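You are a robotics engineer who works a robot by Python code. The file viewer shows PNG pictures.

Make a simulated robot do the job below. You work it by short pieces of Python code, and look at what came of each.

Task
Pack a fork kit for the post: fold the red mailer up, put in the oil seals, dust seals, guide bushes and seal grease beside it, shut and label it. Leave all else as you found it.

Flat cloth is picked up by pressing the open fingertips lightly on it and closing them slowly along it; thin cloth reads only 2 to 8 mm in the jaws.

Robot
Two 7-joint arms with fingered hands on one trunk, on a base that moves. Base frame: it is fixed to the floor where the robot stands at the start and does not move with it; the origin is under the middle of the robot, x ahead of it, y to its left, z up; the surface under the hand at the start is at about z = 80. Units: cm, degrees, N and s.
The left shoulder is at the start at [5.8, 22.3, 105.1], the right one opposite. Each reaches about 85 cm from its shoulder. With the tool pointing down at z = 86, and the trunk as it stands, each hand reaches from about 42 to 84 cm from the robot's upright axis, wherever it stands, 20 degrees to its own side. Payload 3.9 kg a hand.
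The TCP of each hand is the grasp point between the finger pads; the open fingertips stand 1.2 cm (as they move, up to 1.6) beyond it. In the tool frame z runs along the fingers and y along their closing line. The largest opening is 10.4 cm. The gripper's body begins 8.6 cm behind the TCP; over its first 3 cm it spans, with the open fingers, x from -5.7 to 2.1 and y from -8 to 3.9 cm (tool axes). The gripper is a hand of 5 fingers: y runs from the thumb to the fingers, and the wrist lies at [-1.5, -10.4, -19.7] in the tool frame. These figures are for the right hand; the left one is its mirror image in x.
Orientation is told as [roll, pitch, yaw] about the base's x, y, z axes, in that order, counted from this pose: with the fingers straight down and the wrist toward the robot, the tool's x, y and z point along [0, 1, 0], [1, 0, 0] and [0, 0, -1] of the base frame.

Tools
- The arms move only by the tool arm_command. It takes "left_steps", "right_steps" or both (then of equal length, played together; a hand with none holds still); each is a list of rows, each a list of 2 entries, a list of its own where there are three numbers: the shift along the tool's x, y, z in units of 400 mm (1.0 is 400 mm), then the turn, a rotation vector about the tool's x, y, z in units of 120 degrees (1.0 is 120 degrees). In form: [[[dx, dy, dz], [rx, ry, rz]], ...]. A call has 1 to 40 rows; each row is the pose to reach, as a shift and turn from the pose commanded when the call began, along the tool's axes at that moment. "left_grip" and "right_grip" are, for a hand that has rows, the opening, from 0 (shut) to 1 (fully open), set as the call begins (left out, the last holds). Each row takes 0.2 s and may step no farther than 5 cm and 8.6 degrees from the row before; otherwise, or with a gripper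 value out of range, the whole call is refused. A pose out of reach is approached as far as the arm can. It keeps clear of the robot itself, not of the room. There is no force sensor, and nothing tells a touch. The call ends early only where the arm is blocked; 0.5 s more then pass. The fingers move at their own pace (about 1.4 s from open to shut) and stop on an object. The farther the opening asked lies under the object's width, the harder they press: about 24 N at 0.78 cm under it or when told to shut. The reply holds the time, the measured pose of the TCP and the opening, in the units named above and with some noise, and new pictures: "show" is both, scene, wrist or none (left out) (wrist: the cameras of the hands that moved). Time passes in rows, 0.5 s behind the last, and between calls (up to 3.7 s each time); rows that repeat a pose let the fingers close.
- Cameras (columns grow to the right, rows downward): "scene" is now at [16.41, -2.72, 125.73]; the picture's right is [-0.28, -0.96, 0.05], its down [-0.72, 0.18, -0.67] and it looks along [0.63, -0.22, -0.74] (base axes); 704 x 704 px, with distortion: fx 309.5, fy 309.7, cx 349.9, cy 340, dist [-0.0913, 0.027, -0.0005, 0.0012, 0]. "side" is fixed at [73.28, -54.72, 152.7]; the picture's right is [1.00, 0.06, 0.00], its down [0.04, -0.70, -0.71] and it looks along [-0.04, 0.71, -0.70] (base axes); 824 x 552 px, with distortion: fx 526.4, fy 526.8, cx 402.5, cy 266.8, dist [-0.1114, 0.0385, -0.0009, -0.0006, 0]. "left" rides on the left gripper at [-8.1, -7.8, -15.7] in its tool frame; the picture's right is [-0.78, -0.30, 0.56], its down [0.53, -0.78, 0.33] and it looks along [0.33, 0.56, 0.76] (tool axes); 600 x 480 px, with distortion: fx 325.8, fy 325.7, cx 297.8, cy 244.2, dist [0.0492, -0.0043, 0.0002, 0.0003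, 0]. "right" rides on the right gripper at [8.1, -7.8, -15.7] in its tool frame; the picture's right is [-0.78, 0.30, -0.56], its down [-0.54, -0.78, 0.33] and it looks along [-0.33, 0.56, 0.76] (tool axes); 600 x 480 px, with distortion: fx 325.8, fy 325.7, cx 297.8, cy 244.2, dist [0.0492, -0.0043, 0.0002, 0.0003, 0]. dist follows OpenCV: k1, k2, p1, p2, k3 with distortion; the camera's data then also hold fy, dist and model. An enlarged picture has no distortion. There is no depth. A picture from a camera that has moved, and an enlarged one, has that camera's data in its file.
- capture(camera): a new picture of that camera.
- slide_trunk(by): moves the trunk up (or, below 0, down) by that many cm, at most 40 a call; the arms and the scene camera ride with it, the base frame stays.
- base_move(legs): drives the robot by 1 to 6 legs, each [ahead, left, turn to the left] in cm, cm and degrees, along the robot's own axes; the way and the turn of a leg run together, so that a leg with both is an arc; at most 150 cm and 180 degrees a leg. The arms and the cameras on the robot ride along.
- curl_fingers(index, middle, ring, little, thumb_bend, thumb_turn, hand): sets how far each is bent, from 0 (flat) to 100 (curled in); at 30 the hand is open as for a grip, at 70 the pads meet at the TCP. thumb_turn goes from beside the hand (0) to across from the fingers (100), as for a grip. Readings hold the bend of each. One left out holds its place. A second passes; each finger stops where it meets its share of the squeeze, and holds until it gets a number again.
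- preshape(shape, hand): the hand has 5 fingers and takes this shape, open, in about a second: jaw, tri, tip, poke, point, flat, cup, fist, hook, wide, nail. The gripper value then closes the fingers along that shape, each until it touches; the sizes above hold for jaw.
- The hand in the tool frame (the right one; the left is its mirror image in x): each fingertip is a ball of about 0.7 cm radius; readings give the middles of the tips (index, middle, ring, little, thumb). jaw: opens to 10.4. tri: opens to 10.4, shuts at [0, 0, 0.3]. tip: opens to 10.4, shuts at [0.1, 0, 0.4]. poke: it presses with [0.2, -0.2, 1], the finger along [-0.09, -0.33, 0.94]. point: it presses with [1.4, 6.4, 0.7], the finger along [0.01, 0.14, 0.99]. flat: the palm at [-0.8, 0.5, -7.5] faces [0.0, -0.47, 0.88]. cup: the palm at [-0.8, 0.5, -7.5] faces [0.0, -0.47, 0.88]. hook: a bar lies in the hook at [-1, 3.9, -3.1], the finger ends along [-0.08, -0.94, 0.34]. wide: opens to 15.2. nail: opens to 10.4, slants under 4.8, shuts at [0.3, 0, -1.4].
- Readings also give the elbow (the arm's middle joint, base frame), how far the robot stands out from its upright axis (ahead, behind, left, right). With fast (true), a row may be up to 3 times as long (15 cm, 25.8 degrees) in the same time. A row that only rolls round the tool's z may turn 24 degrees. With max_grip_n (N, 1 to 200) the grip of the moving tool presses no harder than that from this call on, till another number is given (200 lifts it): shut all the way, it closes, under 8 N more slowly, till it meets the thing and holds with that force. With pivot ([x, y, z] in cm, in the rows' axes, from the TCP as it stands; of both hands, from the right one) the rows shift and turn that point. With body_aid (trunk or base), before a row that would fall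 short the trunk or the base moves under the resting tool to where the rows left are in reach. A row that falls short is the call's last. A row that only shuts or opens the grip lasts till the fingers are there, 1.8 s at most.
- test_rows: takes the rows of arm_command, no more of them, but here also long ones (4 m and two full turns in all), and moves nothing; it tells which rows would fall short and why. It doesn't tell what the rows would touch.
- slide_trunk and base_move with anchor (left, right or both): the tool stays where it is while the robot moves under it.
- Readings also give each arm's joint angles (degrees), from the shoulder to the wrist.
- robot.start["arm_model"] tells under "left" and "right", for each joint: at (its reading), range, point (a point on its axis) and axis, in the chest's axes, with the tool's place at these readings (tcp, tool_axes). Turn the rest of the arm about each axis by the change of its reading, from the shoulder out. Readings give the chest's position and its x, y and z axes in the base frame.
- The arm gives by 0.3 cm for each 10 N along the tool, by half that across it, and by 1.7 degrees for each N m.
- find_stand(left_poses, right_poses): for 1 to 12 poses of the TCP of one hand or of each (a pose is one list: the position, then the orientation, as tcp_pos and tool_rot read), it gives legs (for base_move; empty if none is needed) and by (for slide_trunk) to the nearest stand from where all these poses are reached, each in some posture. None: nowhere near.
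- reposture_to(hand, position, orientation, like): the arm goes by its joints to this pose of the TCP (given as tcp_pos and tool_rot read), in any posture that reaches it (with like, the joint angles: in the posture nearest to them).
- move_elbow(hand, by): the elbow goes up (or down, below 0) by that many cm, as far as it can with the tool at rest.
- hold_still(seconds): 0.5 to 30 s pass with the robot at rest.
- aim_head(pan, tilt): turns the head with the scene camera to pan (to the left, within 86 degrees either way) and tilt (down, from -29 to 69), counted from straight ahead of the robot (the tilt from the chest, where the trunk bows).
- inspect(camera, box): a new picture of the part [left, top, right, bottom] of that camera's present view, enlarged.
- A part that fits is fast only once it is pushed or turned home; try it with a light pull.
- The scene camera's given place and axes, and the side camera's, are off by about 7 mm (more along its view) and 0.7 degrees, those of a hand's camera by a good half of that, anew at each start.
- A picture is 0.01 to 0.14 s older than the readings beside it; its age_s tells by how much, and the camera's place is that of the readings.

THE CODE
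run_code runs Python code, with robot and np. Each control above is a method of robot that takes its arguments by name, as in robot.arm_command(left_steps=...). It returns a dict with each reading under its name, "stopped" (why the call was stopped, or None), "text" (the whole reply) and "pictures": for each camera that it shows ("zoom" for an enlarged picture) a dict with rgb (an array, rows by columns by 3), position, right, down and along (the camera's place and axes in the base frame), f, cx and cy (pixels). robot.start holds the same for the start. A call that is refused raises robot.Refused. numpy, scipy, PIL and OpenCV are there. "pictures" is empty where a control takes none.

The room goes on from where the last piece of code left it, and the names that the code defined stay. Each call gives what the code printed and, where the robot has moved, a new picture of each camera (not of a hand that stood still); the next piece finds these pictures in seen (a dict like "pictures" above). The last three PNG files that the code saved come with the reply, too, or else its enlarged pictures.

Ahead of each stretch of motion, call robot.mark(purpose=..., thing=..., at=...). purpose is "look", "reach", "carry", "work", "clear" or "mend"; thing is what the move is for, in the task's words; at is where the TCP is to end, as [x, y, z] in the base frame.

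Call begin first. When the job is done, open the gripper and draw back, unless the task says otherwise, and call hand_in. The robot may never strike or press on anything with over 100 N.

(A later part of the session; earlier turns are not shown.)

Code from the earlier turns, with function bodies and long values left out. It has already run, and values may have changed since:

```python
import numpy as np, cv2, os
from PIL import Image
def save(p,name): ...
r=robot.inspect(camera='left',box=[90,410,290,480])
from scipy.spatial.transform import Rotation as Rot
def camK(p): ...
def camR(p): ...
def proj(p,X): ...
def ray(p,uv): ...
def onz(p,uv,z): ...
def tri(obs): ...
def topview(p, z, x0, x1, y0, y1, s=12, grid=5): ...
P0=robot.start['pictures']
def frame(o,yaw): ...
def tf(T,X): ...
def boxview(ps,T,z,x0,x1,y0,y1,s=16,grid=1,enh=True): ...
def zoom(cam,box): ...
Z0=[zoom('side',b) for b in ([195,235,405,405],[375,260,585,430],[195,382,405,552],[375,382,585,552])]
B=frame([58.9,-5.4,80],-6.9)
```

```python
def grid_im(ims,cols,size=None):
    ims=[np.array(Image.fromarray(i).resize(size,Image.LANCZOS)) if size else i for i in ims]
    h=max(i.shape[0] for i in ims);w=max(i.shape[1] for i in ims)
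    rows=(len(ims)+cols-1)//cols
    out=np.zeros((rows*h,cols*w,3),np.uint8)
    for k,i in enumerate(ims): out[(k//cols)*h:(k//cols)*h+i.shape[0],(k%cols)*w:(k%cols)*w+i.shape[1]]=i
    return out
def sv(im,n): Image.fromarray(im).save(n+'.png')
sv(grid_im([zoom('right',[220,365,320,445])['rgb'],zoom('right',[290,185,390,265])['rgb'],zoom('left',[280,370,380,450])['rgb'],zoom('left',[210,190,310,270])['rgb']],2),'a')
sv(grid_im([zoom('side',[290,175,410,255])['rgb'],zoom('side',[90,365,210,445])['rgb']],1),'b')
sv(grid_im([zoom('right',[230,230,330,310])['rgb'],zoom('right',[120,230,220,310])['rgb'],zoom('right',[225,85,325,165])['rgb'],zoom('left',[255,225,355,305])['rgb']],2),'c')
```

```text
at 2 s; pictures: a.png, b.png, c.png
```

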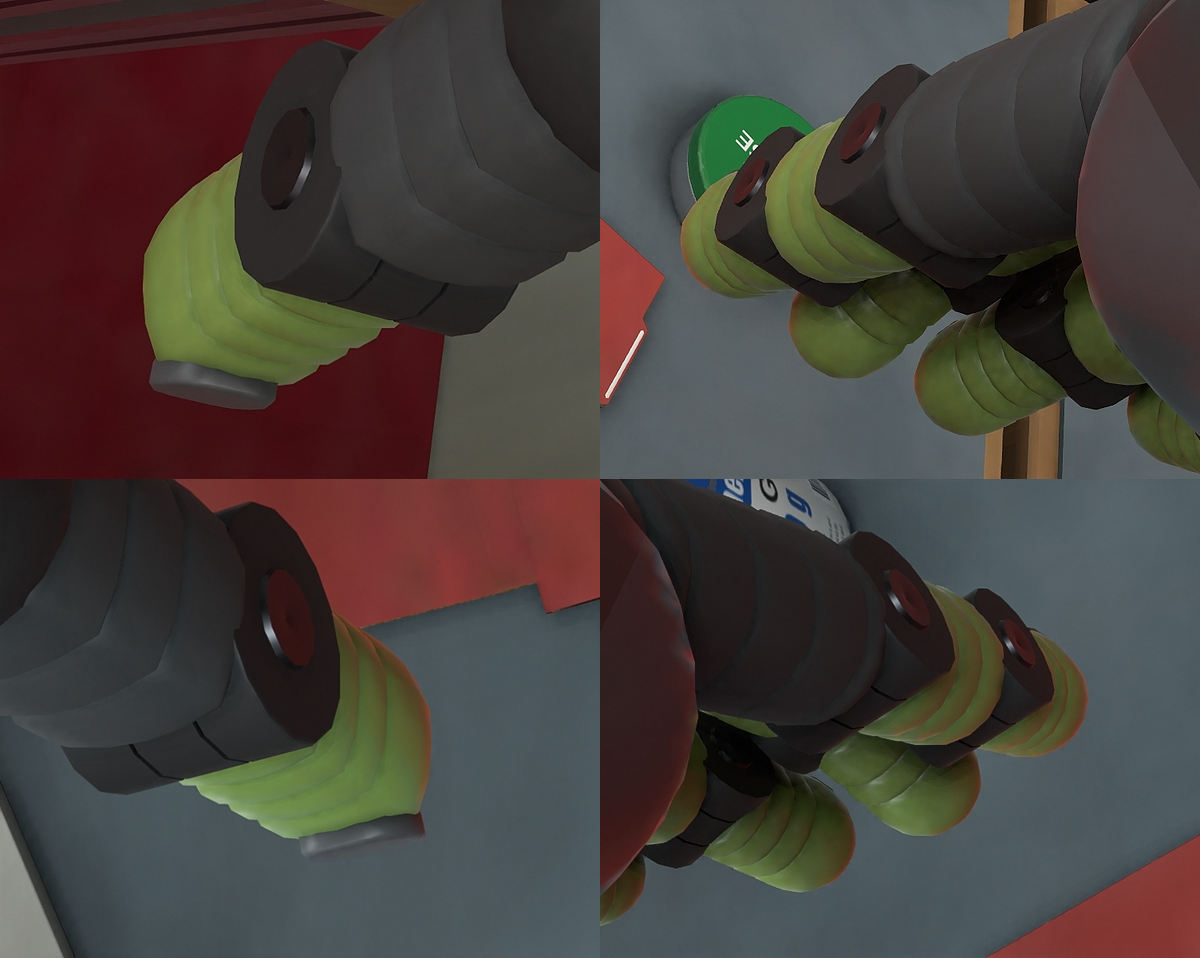

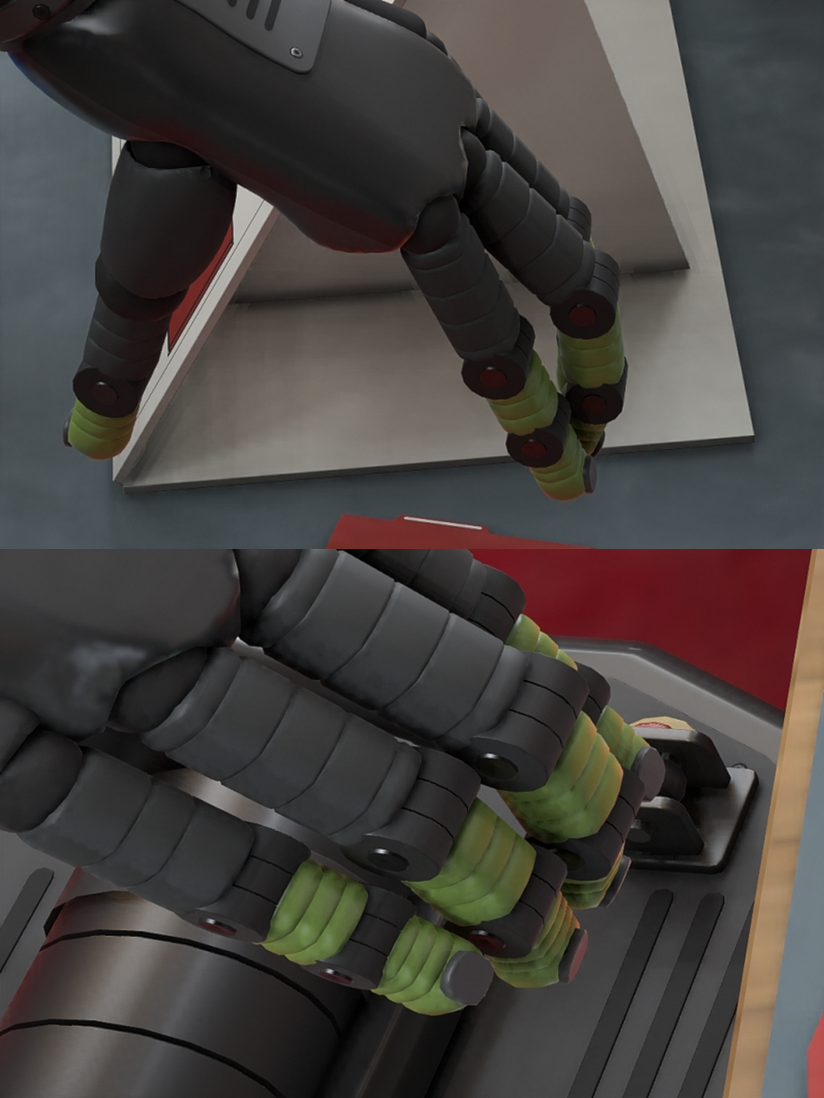

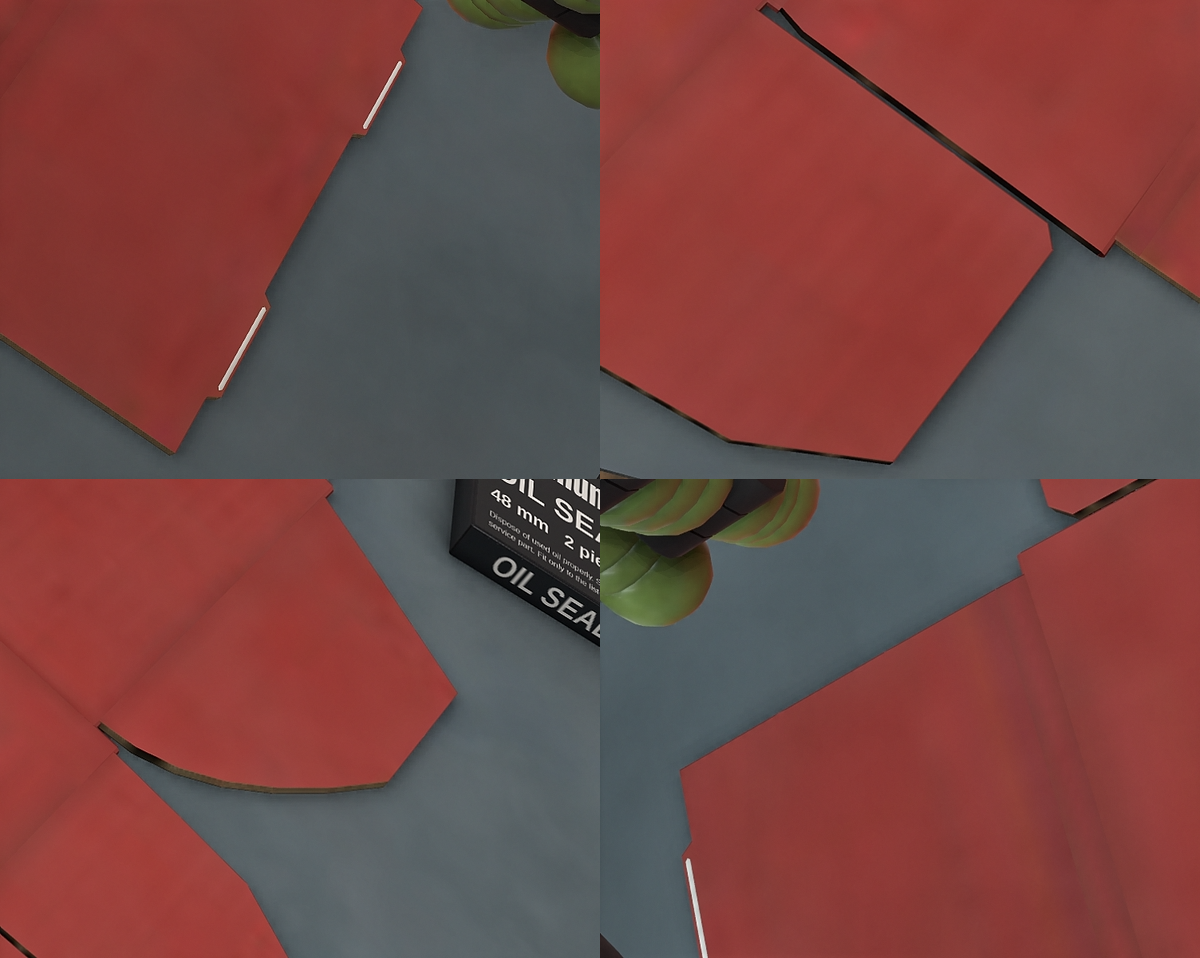

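```python
CAP={k:robot.capture(camera=k)['pictures'][k] for k in ['side','scene','left','right']}
def zoomat(cam,X,half,p=None):
    p=p or robot.capture(camera=cam)['pictures'][cam]
    uv=proj(p,X)[0]; h,w=p['rgb'].shape[:2]
    hw=half*w/h
    x0=np.clip(uv[0]-hw,0,w-2*hw); y0=np.clip(uv[1]-half,0,h-2*half)
    return zoom(cam,[x0,y0,x0+2*hw,y0+2*half])
pts={'slotRB':(4.25,-11.55),'slotRF':(-4,-11.5),'slotLB':(4.45,11.5),'slotLF':(-3.8,11.6),'notch':(-14.6,0.2),
'RflapF':(-7.2,-28.2),'RtabF':(-4.1,-28.3),'LflapB':(7.7,28.0),'LflapF':(-6.6,28.3),'earRF':(-13.7,-19.1),'earLF':(-13.3,19.3),'earRB':(13.8,-19.3),'earLB':(14.2,19),
'lidR':(27.7,-18.3),'lidL':(28,17.4),'tuckR':(37.2,-10.5),'tuckL':(37.4,9.5),'lidRc':(30.5,-11.3),'lidLc':(30.7,10.5),'RsideF':(-7.7,-20),'LsideB':(8.2,19.9),'bwR':(15.9,-12),'bwL':(16,11.5)}
PA={}
for n,(u,v) in pts.items():
    X=tf(B,[u,v,0])
    for c in CAP:
        uv=proj(CAP[c],X)[0];h,w=CAP[c]['rgb'].shape[:2]
        if 5<uv[0]<w-5 and 5<uv[1]<h-5:
            z=zoomat(c,X,45,CAP[c])
            PA[n,c]=(z,boxview([z],B,0,u-2,u+2,v-2,v+2,s=30,grid=0,enh=False))
names=list(pts)
def cell(n,c):
    im=PA[n,c][1].copy() if (n,c) in PA else np.zeros((120,120,3),np.uint8)
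    im=im[:119,:119].copy()
    cv2.drawMarker(im,(60,60),(255,255,0),0,10,1); cv2.putText(im,n+' '+c[:2],(2,10),0,0.35,(255,255,255),1); return im
sv(grid_im([cell(n,c) for c in CAP for n in names[:12]],12),'a')
sv(grid_im([cell(n,c) for c in CAP for n in names[12:]],11),'b')
sv(np.zeros((8,8,3),np.uint8),'c')
```

```text
at 2 s; pictures: a.png, b.png, c.png
```

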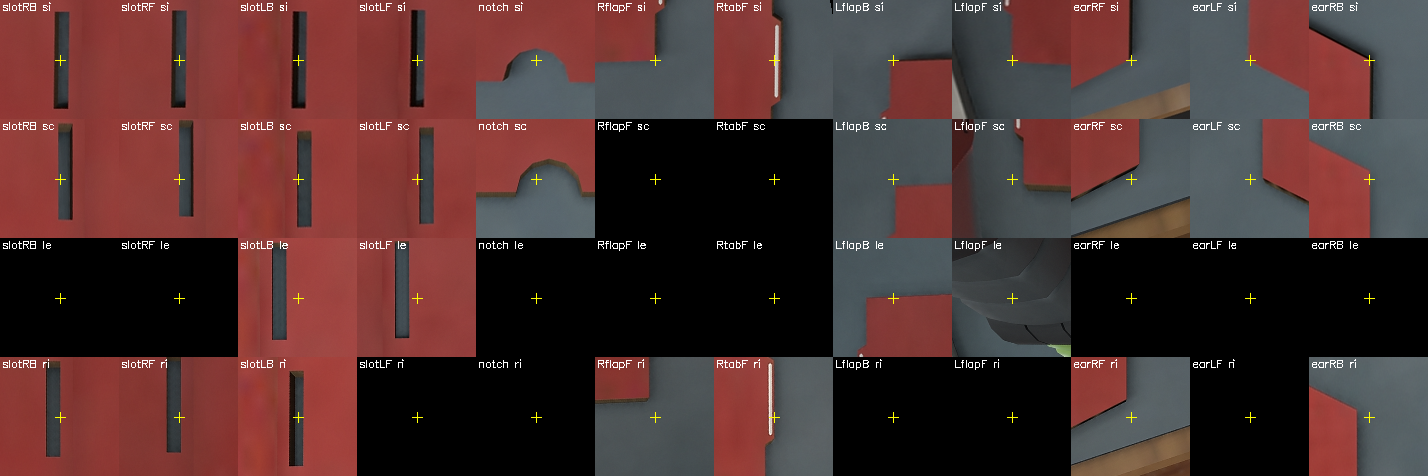

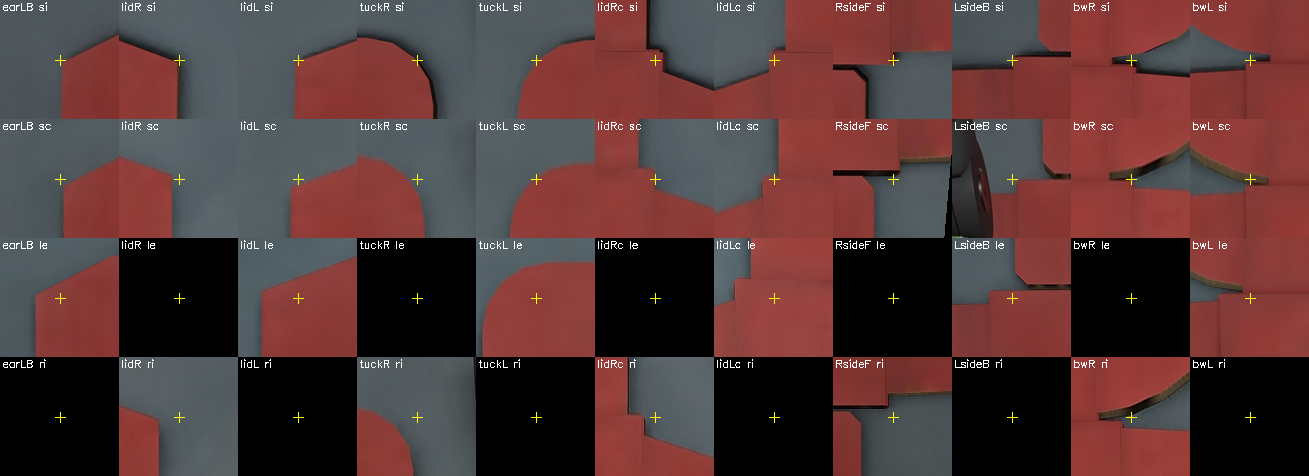

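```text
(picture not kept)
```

```python
from scipy.optimize import least_squares
def redness(im):
    f=im.astype(float); r=(f[...,0]-f[...,1])/(f[...,0]+f[...,1]+30)
    return np.clip((r-0.15)/0.15,0,1).astype(np.float32)
def match(a,b,rad=22,mx=30):
    # a: template centre patch; returns shift in px of b rel. a
    c=a.shape[0]//2; t=a[c-rad:c+rad,c-rad:c+rad]
    res=cv2.matchTemplate(b,t,cv2.TM_SQDIFF)
    j,i=np.unravel_index(res.argmin(),res.shape)
    def sub(m1,m0,p1): d=m1-2*m0+p1; return 0.5*(m1-p1)/d if d>0 else 0
    if not(0<i<res.shape[1]-1 and 0<j<res.shape[0]-1): return None
    return i+sub(*res[j,i-1:i+2])-(c-rad), j+sub(*res[j-1:j+2,i])-(c-rad), res.min()/t.size
pts2=dict(pts); 
for n in ['slotRB','slotRF','slotLB','slotLF']:
    u,v=pts2.pop(n); pts2[n+'1']=(u+1.5,v); pts2[n+'2']=(u-1.5,v)
pts2['RtabF']=(-5.5,-28.3); pts2['RtabB']=(2.8,-28.4); pts2['LtabB']=(6,28.2); pts2['RflapB']=(7.5,-20.2);pts2['LsideF']=(-7.3,20.1)
pts2['earRF2']=(-8,-19.1);pts2['earLF2']=(-7.8,19.3); pts2['earRB2']=(8.3,-19.3)
OBS=[]
for n,(u,v) in pts2.items():
    X=tf(B,[u,v,0]); pat={}
    for c in CAP:
        uv=proj(CAP[c],X)[0];h,w=CAP[c]['rgb'].shape[:2]
        if 10<uv[0]<w-10 and 6<uv[1]<h-6:
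            z=zoomat(c,X,45,CAP[c])
            pat[c]=redness(boxview([z],B,0,u-2,u+2,v-2,v+2,s=30,grid=0,enh=False))
    if 'side' not in pat: continue
    o=[('side',proj(CAP['side'],X)[0])]
    for c in pat:
        if c=='side': continue
        m=match(pat['side'],pat[c])
        if m and m[2]<0.03:
            o.append((c,proj(CAP[c],tf(B,[u-m[1]/30,v-m[0]/30,0]))[0]))
    if len(o)>1: OBS.append((n,X,o))
print([(n,[c[:2] for c,_ in o]) for n,_,o in OBS])
def corr(p,d):
    q=dict(p); R=camR(p)
    q['position']=p['position']+np.array(d[:3])@R
    R2=Rot.from_rotvec(np.radians(d[3:6])).as_matrix()@R
    q['right'],q['down'],q['along']=R2; return q
cams=list(CAP); sig={'side':(0.5,0.45),'scene':(0.5,0.45),'left':(0.28,0.28),'right':(0.28,0.28)}
def res(x):
    r=[];cc={c:corr(CAP[c],x[6*i:6*i+6]) for i,c in enumerate(cams)}
    for i,c in enumerate(cams): r+=list(x[6*i:6*i+3]/sig[c][0])+list(x[6*i+3:6*i+6]/sig[c][1])
    for k,(n,X,o) in enumerate(OBS):
        Y=x[24+3*k:27+3*k]
        for c,uv in o: r+=list((proj(cc[c],Y)[0]-uv)/0.2)
    return np.array(r)
x0=np.r_[np.zeros(24),np.concatenate([X for _,X,_ in OBS])]
s=least_squares(res,x0,loss='soft_l1')
print(s.x[:24].reshape(4,6),cams,np.abs(res(s.x)[24:]).mean())
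XP=s.x[24:].reshape(-1,3)
for (n,X,o),Y in zip(OBS,XP): print(n,Y,tf(np.linalg.inv(B),Y),len(o))
```

```text
[('notch', ['si', 'sc']), ('RflapF', ['si', 'ri']), ('RtabF', ['si', 'ri']), ('LflapB', ['si', 'sc', 'le']), ('LflapF', ['si', 'sc']), ('earRF', ['si', 'sc', 'ri']), ('earLF', ['si', 'sc']), ('earRB', ['si', 'sc', 'ri']), ('earLB', ['si', 'sc', 'le']), ('lidR', ['si', 'sc', 'ri']), ('lidL', ['si', 'sc', 'le']), ('tuckR', ['si', 'sc', 'ri']), ('tuckL', ['si', 'sc', 'le']), ('lidRc', ['si', 'sc', 'ri']), ('lidLc', ['si', 'sc', 'le']), ('RsideF', ['si', 'sc', 'ri']), ('LsideB', ['si', 'sc', 'le']), ('bwR', ['si', 'sc', 'ri']), ('bwL', ['si', 'sc', 'le']), ('slotRB1', ['si', 'sc', 'ri']), ('slotRB2', ['si', 'sc', 'ri']), ('slotRF1', ['si', 'sc', 'ri']), ('slotRF2', ['si', 'sc', 'ri']), ('slotLB1', ['si', 'sc', 'le', 'ri']), ('slotLB2', ['si', 'sc', 'le', 'ri']), ('slotLF1', ['si', 'sc', 'le']), ('slotLF2', ['si', 'sc', 'le']), ('LtabB', ['si', 'sc', 'le']), ('RflapB', ['si', 'sc', 'ri']), ('LsideF', ['si', 'sc', 'le']), ('earRF2', ['si', 'sc', 'ri']), ('earLF2', ['si', 'sc', 'le']), ('earRB2', ['si', 'sc', 'ri'])]
[[ 0.5  -0.17  0.28 -0.05  0.21  0.58]
 [-0.39 -0.28  0.15 -0.02  0.02 -0.03]
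 [ 0.21 -0.18  0.01  0.11 -0.18 -0.15]
 [-0.03  0.19 -0.15 -0.27 -0.09 -0.22]] ['side', 'scene', 'left', 'right'] 0.20713165747411222
notch [44.8  -3.42 80.01] [-14.24   0.27   0.01] 2
RflapF [ 49.02 -32.4   80.02] [ -6.56 -27.99   0.02] 2
RtabF [ 50.7  -32.69  80.04] [ -4.86 -28.08   0.04] 2
LflapB [69.97 21.91 79.94] [ 7.71 28.44 -0.06] 3
LflapF [55.81 23.7  79.98] [-6.56 28.52 -0.02] 2
earRF [ 43.56 -22.65  80.  ] [-13.15 -18.97  -0.  ] 3
earLF [48.18 15.44 79.98] [-13.15  19.4   -0.02] 2
earRB [ 70.8  -25.83  79.94] [ 14.27 -18.85  -0.06] 3
earLB [75.45 12.28 79.94] [14.31 19.54 -0.06] 3
lidR [ 84.74 -26.33  79.92] [ 28.17 -17.68  -0.08] 3
lidL [89.01  9.22 79.91] [28.14 18.13 -0.09] 3
tuckR [ 95.09 -19.58  79.87] [37.63 -9.73 -0.13] 3
tuckL [97.51  0.33 79.92] [37.64 10.32 -0.08] 3
lidRc [ 88.34 -19.61  79.84] [ 30.94 -10.57  -0.16] 3
lidLc [90.96  2.11 79.84] [30.92 11.31 -0.16] 3
RsideF [ 49.42 -24.16  79.94] [ -7.15 -19.77  -0.06] 3
LsideB [69.57 13.84 79.9 ] [ 8.28 20.38 -0.1 ] 3
bwR [ 73.72 -18.72  79.88] [ 16.31 -11.45  -0.12] 3
bwL [76.4   4.61 79.91] [16.17 12.04 -0.09] 3
slotRB1 [ 63.68 -17.25  79.97] [  6.16 -11.19  -0.03] 3
slotRB2 [ 60.69 -16.93  79.95] [  3.16 -11.23  -0.05] 3
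slotRF1 [ 55.51 -16.31  79.99] [ -2.06 -11.24  -0.01] 3
slotRF2 [ 52.51 -15.99  79.96] [ -5.07 -11.28  -0.04] 3
slotLB1 [66.44  5.67 79.95] [ 6.15 11.89 -0.05] 4
slotLB2 [63.4   6.02 79.92] [ 3.1  11.88 -0.08] 4
slotLF1 [58.27  6.66 79.97] [-2.07 11.9  -0.03] 3
slotLF2 [55.21  6.98 79.93] [-5.15 11.84 -0.07] 3
LtabB [68.31 22.3  79.95] [ 6.02 28.63 -0.05] 3
RflapB [ 64.48 -25.98  79.89] [  8.01 -19.76  -0.11] 3
LsideF [54.21 15.64 79.94] [-7.19 20.33 -0.06] 3
earRF2 [ 49.22 -23.28  80.  ] [ -7.46 -18.91  -0.  ] 3
earLF2 [53.63 14.88 79.96] [-7.67 19.5  -0.04] 3
earRB2 [ 65.35 -25.22  79.95] [  8.78 -18.91  -0.05] 3
at 2 s; pictures: 195_zoom.png, 196_zoom.png, 197_zoom.png
```

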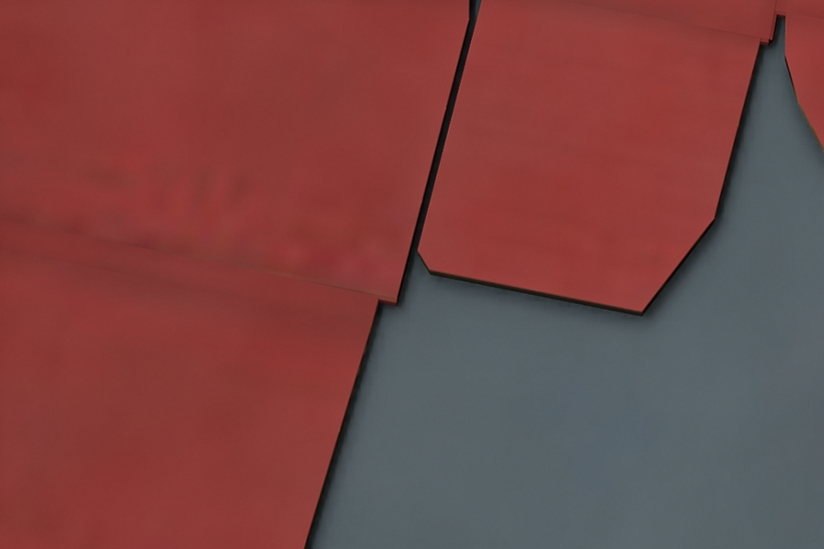

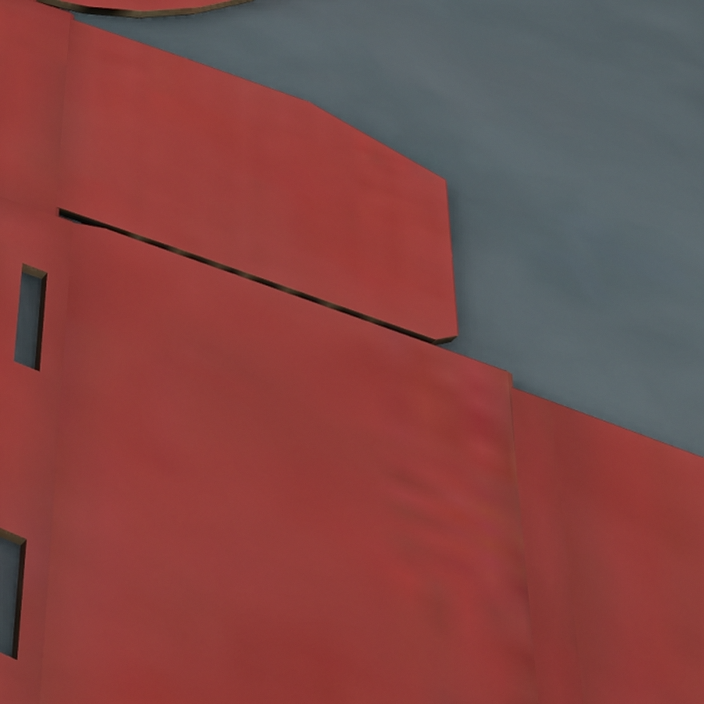

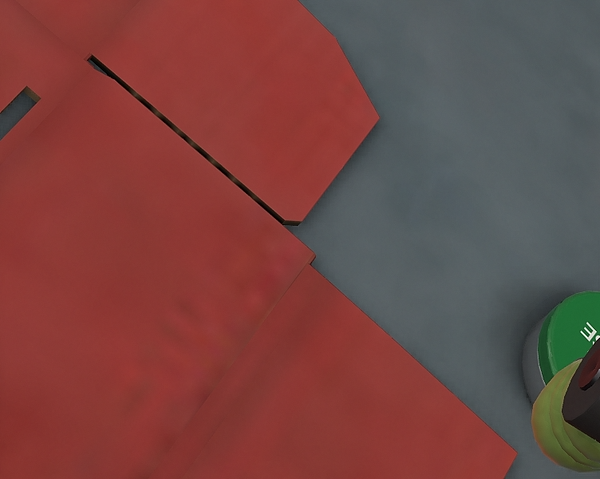

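```python
CORR={c:s.x[6*i:6*i+6].copy() for i,c in enumerate(cams)}
B0=frame(tf(B,[0.53,0.31,0])*[1,1,0]+[0,0,79.8],-6.9); print(B0[:3,3])
R0=np.array([[0,1,0],[1,0,0],[0,0,-1.]]).T
def rpy2R(rpy): return Rot.from_euler('xyz',rpy,degrees=True).as_matrix()@R0
def R2rpy(R): return Rot.from_matrix(R@R0.T).as_euler('xyz',degrees=True)
ST=dict(robot.start); ST.update({k:v for k,v in r.items() if False})
def pose(h,st=None):
    st=st or ST
    T=np.eye(4); T[:3,:3]=rpy2R(st[h+'_tool_rot']); T[:3,3]=st[h+'_tcp_pos']; return T
def chestT(st=None):
    st=st or ST
    T=np.eye(4); u,_,vt=np.linalg.svd(np.array(st['chest axes']).T); T[:3,:3]=u@vt; T[:3,3]=st['chest position']; return T
AM=robot.start['arm_model']
def rod(a,t):
    K=np.array([[0,-a[2],a[1]],[a[2],0,-a[0]],[-a[1],a[0],0]]); return np.eye(3)+np.sin(t)*K+(1-np.cos(t))*K@K
AX={h:np.array(AM[h]['axis'])/np.linalg.norm(AM[h]['axis'],axis=1,keepdims=True) for h in AM}
def fk(h,q,C=None,full=False):
    m=AM[h]; T=np.eye(4) if C is None else C.copy(); P=[];A=[]
    for i in range(7):
        p=np.array(m['point'][i]); P.append(T[:3,:3]@p+T[:3,3]); A.append(T[:3,:3]@AX[h][i])
        R=rod(AX[h][i],np.radians(q[i]-m['at'][i])); M=np.eye(4); M[:3,:3]=R; M[:3,3]=p-R@p; T=T@M
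    E=np.eye(4); u,_,vt=np.linalg.svd(np.array(m['tool_axes']).T); E[:3,:3]=u@vt; E[:3,3]=m['tcp']
    return (T@E,np.array(P),np.array(A)) if full else T@E
for h in AM: 
    T,P,A=fk(h,ST[h+'_joint angles'],chestT(),True); print(h,T[:3,3],R2rpy(T[:3,:3])); print(P)
# finger joints from side view
zz=corr(zoom('side',[290,175,410,255]),CORR['side'])
TL=pose('left'); 
def onplane(p,uv,T,x):
    v=ray(p,uv)[0]; o=tf(np.linalg.inv(T),p['position']); d=v@T[:3,:3]; return o+d*(x-o[0])/d[0]
for n,uv,x in [('iMCP',(430,215),-1.2),('iPIP',(492,375),-1.0),('iDIP',(530,447),-0.8),('itip',(562,476),-0.6),('tbase',(165,150),-0.1),('tMCP',(140,285),-0.1),('tIP',(105,390),-0.1),('ttip',(103,430),-0.1),('mPIP',(585,295),1.1),('mDIP',(597,390),1.1)]:
    print(n,onplane(zz,uv,TL,x))
print(proj(zz,tf(TL,ST['left_fingertips'])))
im=zz['rgb'].copy()
for uv in proj(zz,tf(TL,ST['left_fingertips'])): cv2.circle(im,tuple(int(a) for a in uv),28,(255,255,0),1)
sv(im,'a')
zr=corr(CAP['right'],CORR['right']); im=zr['rgb'].copy()
for uv in proj(zr,tf(pose('right'),ST['right_fingertips'])): cv2.circle(im,tuple(int(a) for a in uv),11,(255,255,0),1)
sv(im,'b')
sv(topview(corr(CAP['side'],CORR['side']),79.8,20,110,-45,85,s=8),'c')
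```

```text
[59.46 -5.16 79.8 ]
left [57.82 12.95 92.55] [ 0.02 -0.03  0.  ]
[[  5.72  15.43 105.01]
 [  5.73  22.38 105.01]
 [ 13.73  23.76  99.47]
 [ 33.54  26.25  88.02]
 [ 39.2   22.56  95.22]
 [ 47.36  14.44 112.26]
 [ 50.67  14.45 107.87]]
right [ 40.67 -25.74 101.94] [-0.01  0.    0.03]
[[  5.73 -15.28 105.01]
 [  5.73 -22.23 105.01]
 [ 10.87 -30.48 103.57]
 [ 24.15 -49.18 101.66]
 [ 27.2  -42.78 108.54]
 [ 30.22 -27.25 121.67]
 [ 33.54 -27.24 117.28]]
iMCP [-1.2   3.33 -8.24]
iPIP [-1.    4.52 -3.26]
iDIP [-0.8   5.33 -0.79]
itip [-0.6   6.06  0.3 ]
tbase [-0.1  -3.04 -8.92]
tMCP [-0.1  -4.12 -4.8 ]
tIP [-0.1  -5.42 -1.35]
ttip [-0.1  -5.64 -0.01]
mPIP [ 1.1   6.6  -4.18]
mDIP [ 1.1   6.81 -1.13]
[[552.71 476.  ]
 [561.42 435.04]
 [575.75 379.08]
 [566.55 287.66]
 [ 93.16 434.81]]
at 2 s; pictures: a.png, b.png, c.png
```

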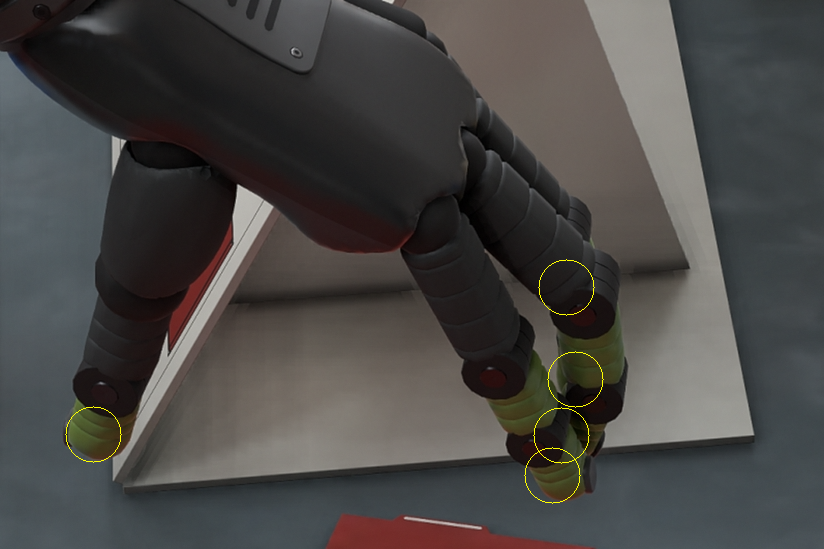

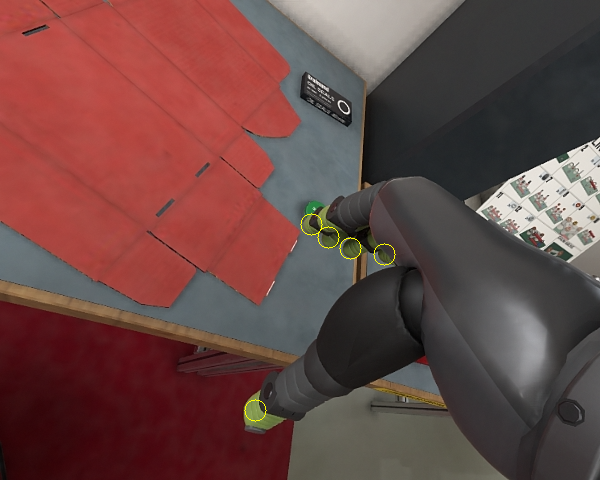

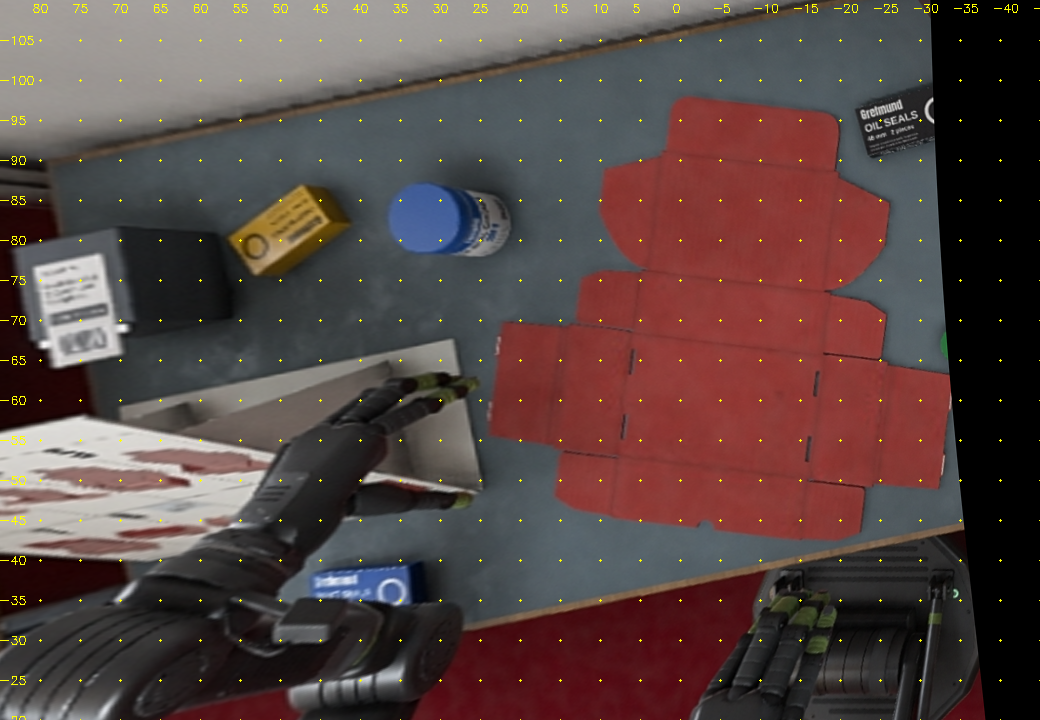

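```python
def cc(p,c): return corr(p,CORR[c])
th=tf(pose('left'),ST['left_fingertips'])
ims=[]
for c in ['scene','side','left']:
    z=cc(zoomat(c,th[4],14 if c!='left' else 40,cc(CAP[c],c)),c); im=z['rgb'].copy()
    uv=proj(z,th[4])[0]; rad=0.7*z['f']/np.linalg.norm(th[4]-z['position'])
    cv2.circle(im,tuple(int(a) for a in uv),int(rad),(255,255,0),1); ims.append(im); print(c,uv,rad)
    globals()['zt_'+c]=z
sv(grid_im(ims[:2],2),'a'); sv(ims[2],'b')
sc=cc(CAP['scene'],'scene'); sd=cc(CAP['side'],'side')
print('card TL',tri([(sc,(192.5,227.5)),(sd,(358,40))]))
print('card TR',tri([(sc,(383,233)),(sd,(377,127))]))
print('card BL',onz(sc,(194,362),79.8),'BR',onz(sd,(306,246),79.8),onz(sd,(399,238),79.8))
print('table edge',onz(sd,[(229,240),(207,400),(188,548)],79.8), onz(cc(P0['scene'],'scene'),[(75,548),(300,440),(517,343),(363,206)],79.8))
sv(topview(sc,79.8,15,75,-10,85,s=10),'c')
```

```text
scene [355.93 354.67] 60.963477213399486
side [415.08 278.85] 55.92949069181791
left [303.16 242.09] 76.33104870217463
card TL (array([ 55.01,  68.47, 106.26]), [0.3834213413392735, 0.38342134133928407])
card TR (array([ 63.85,  27.6 , 106.21]), [0.08247724482825661, 0.08247724482824417])
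card BL [[40.42 66.46 79.8 ]] BR [[48.65 24.55 79.8 ]] [[67.64 28.45 79.8 ]]
table edge [[ 31.95  25.24  79.8 ]
 [ 39.95 -12.73  79.8 ]
 [ 44.47 -35.    79.8 ]] [[ 30.19  27.86  79.8 ]
 [ 37.74  -2.54  79.8 ]
 [ 46.79 -49.73  79.8 ]
 [113.14 -36.86  79.8 ]]
at 2 s; pictures: a.png, b.png, c.png
```

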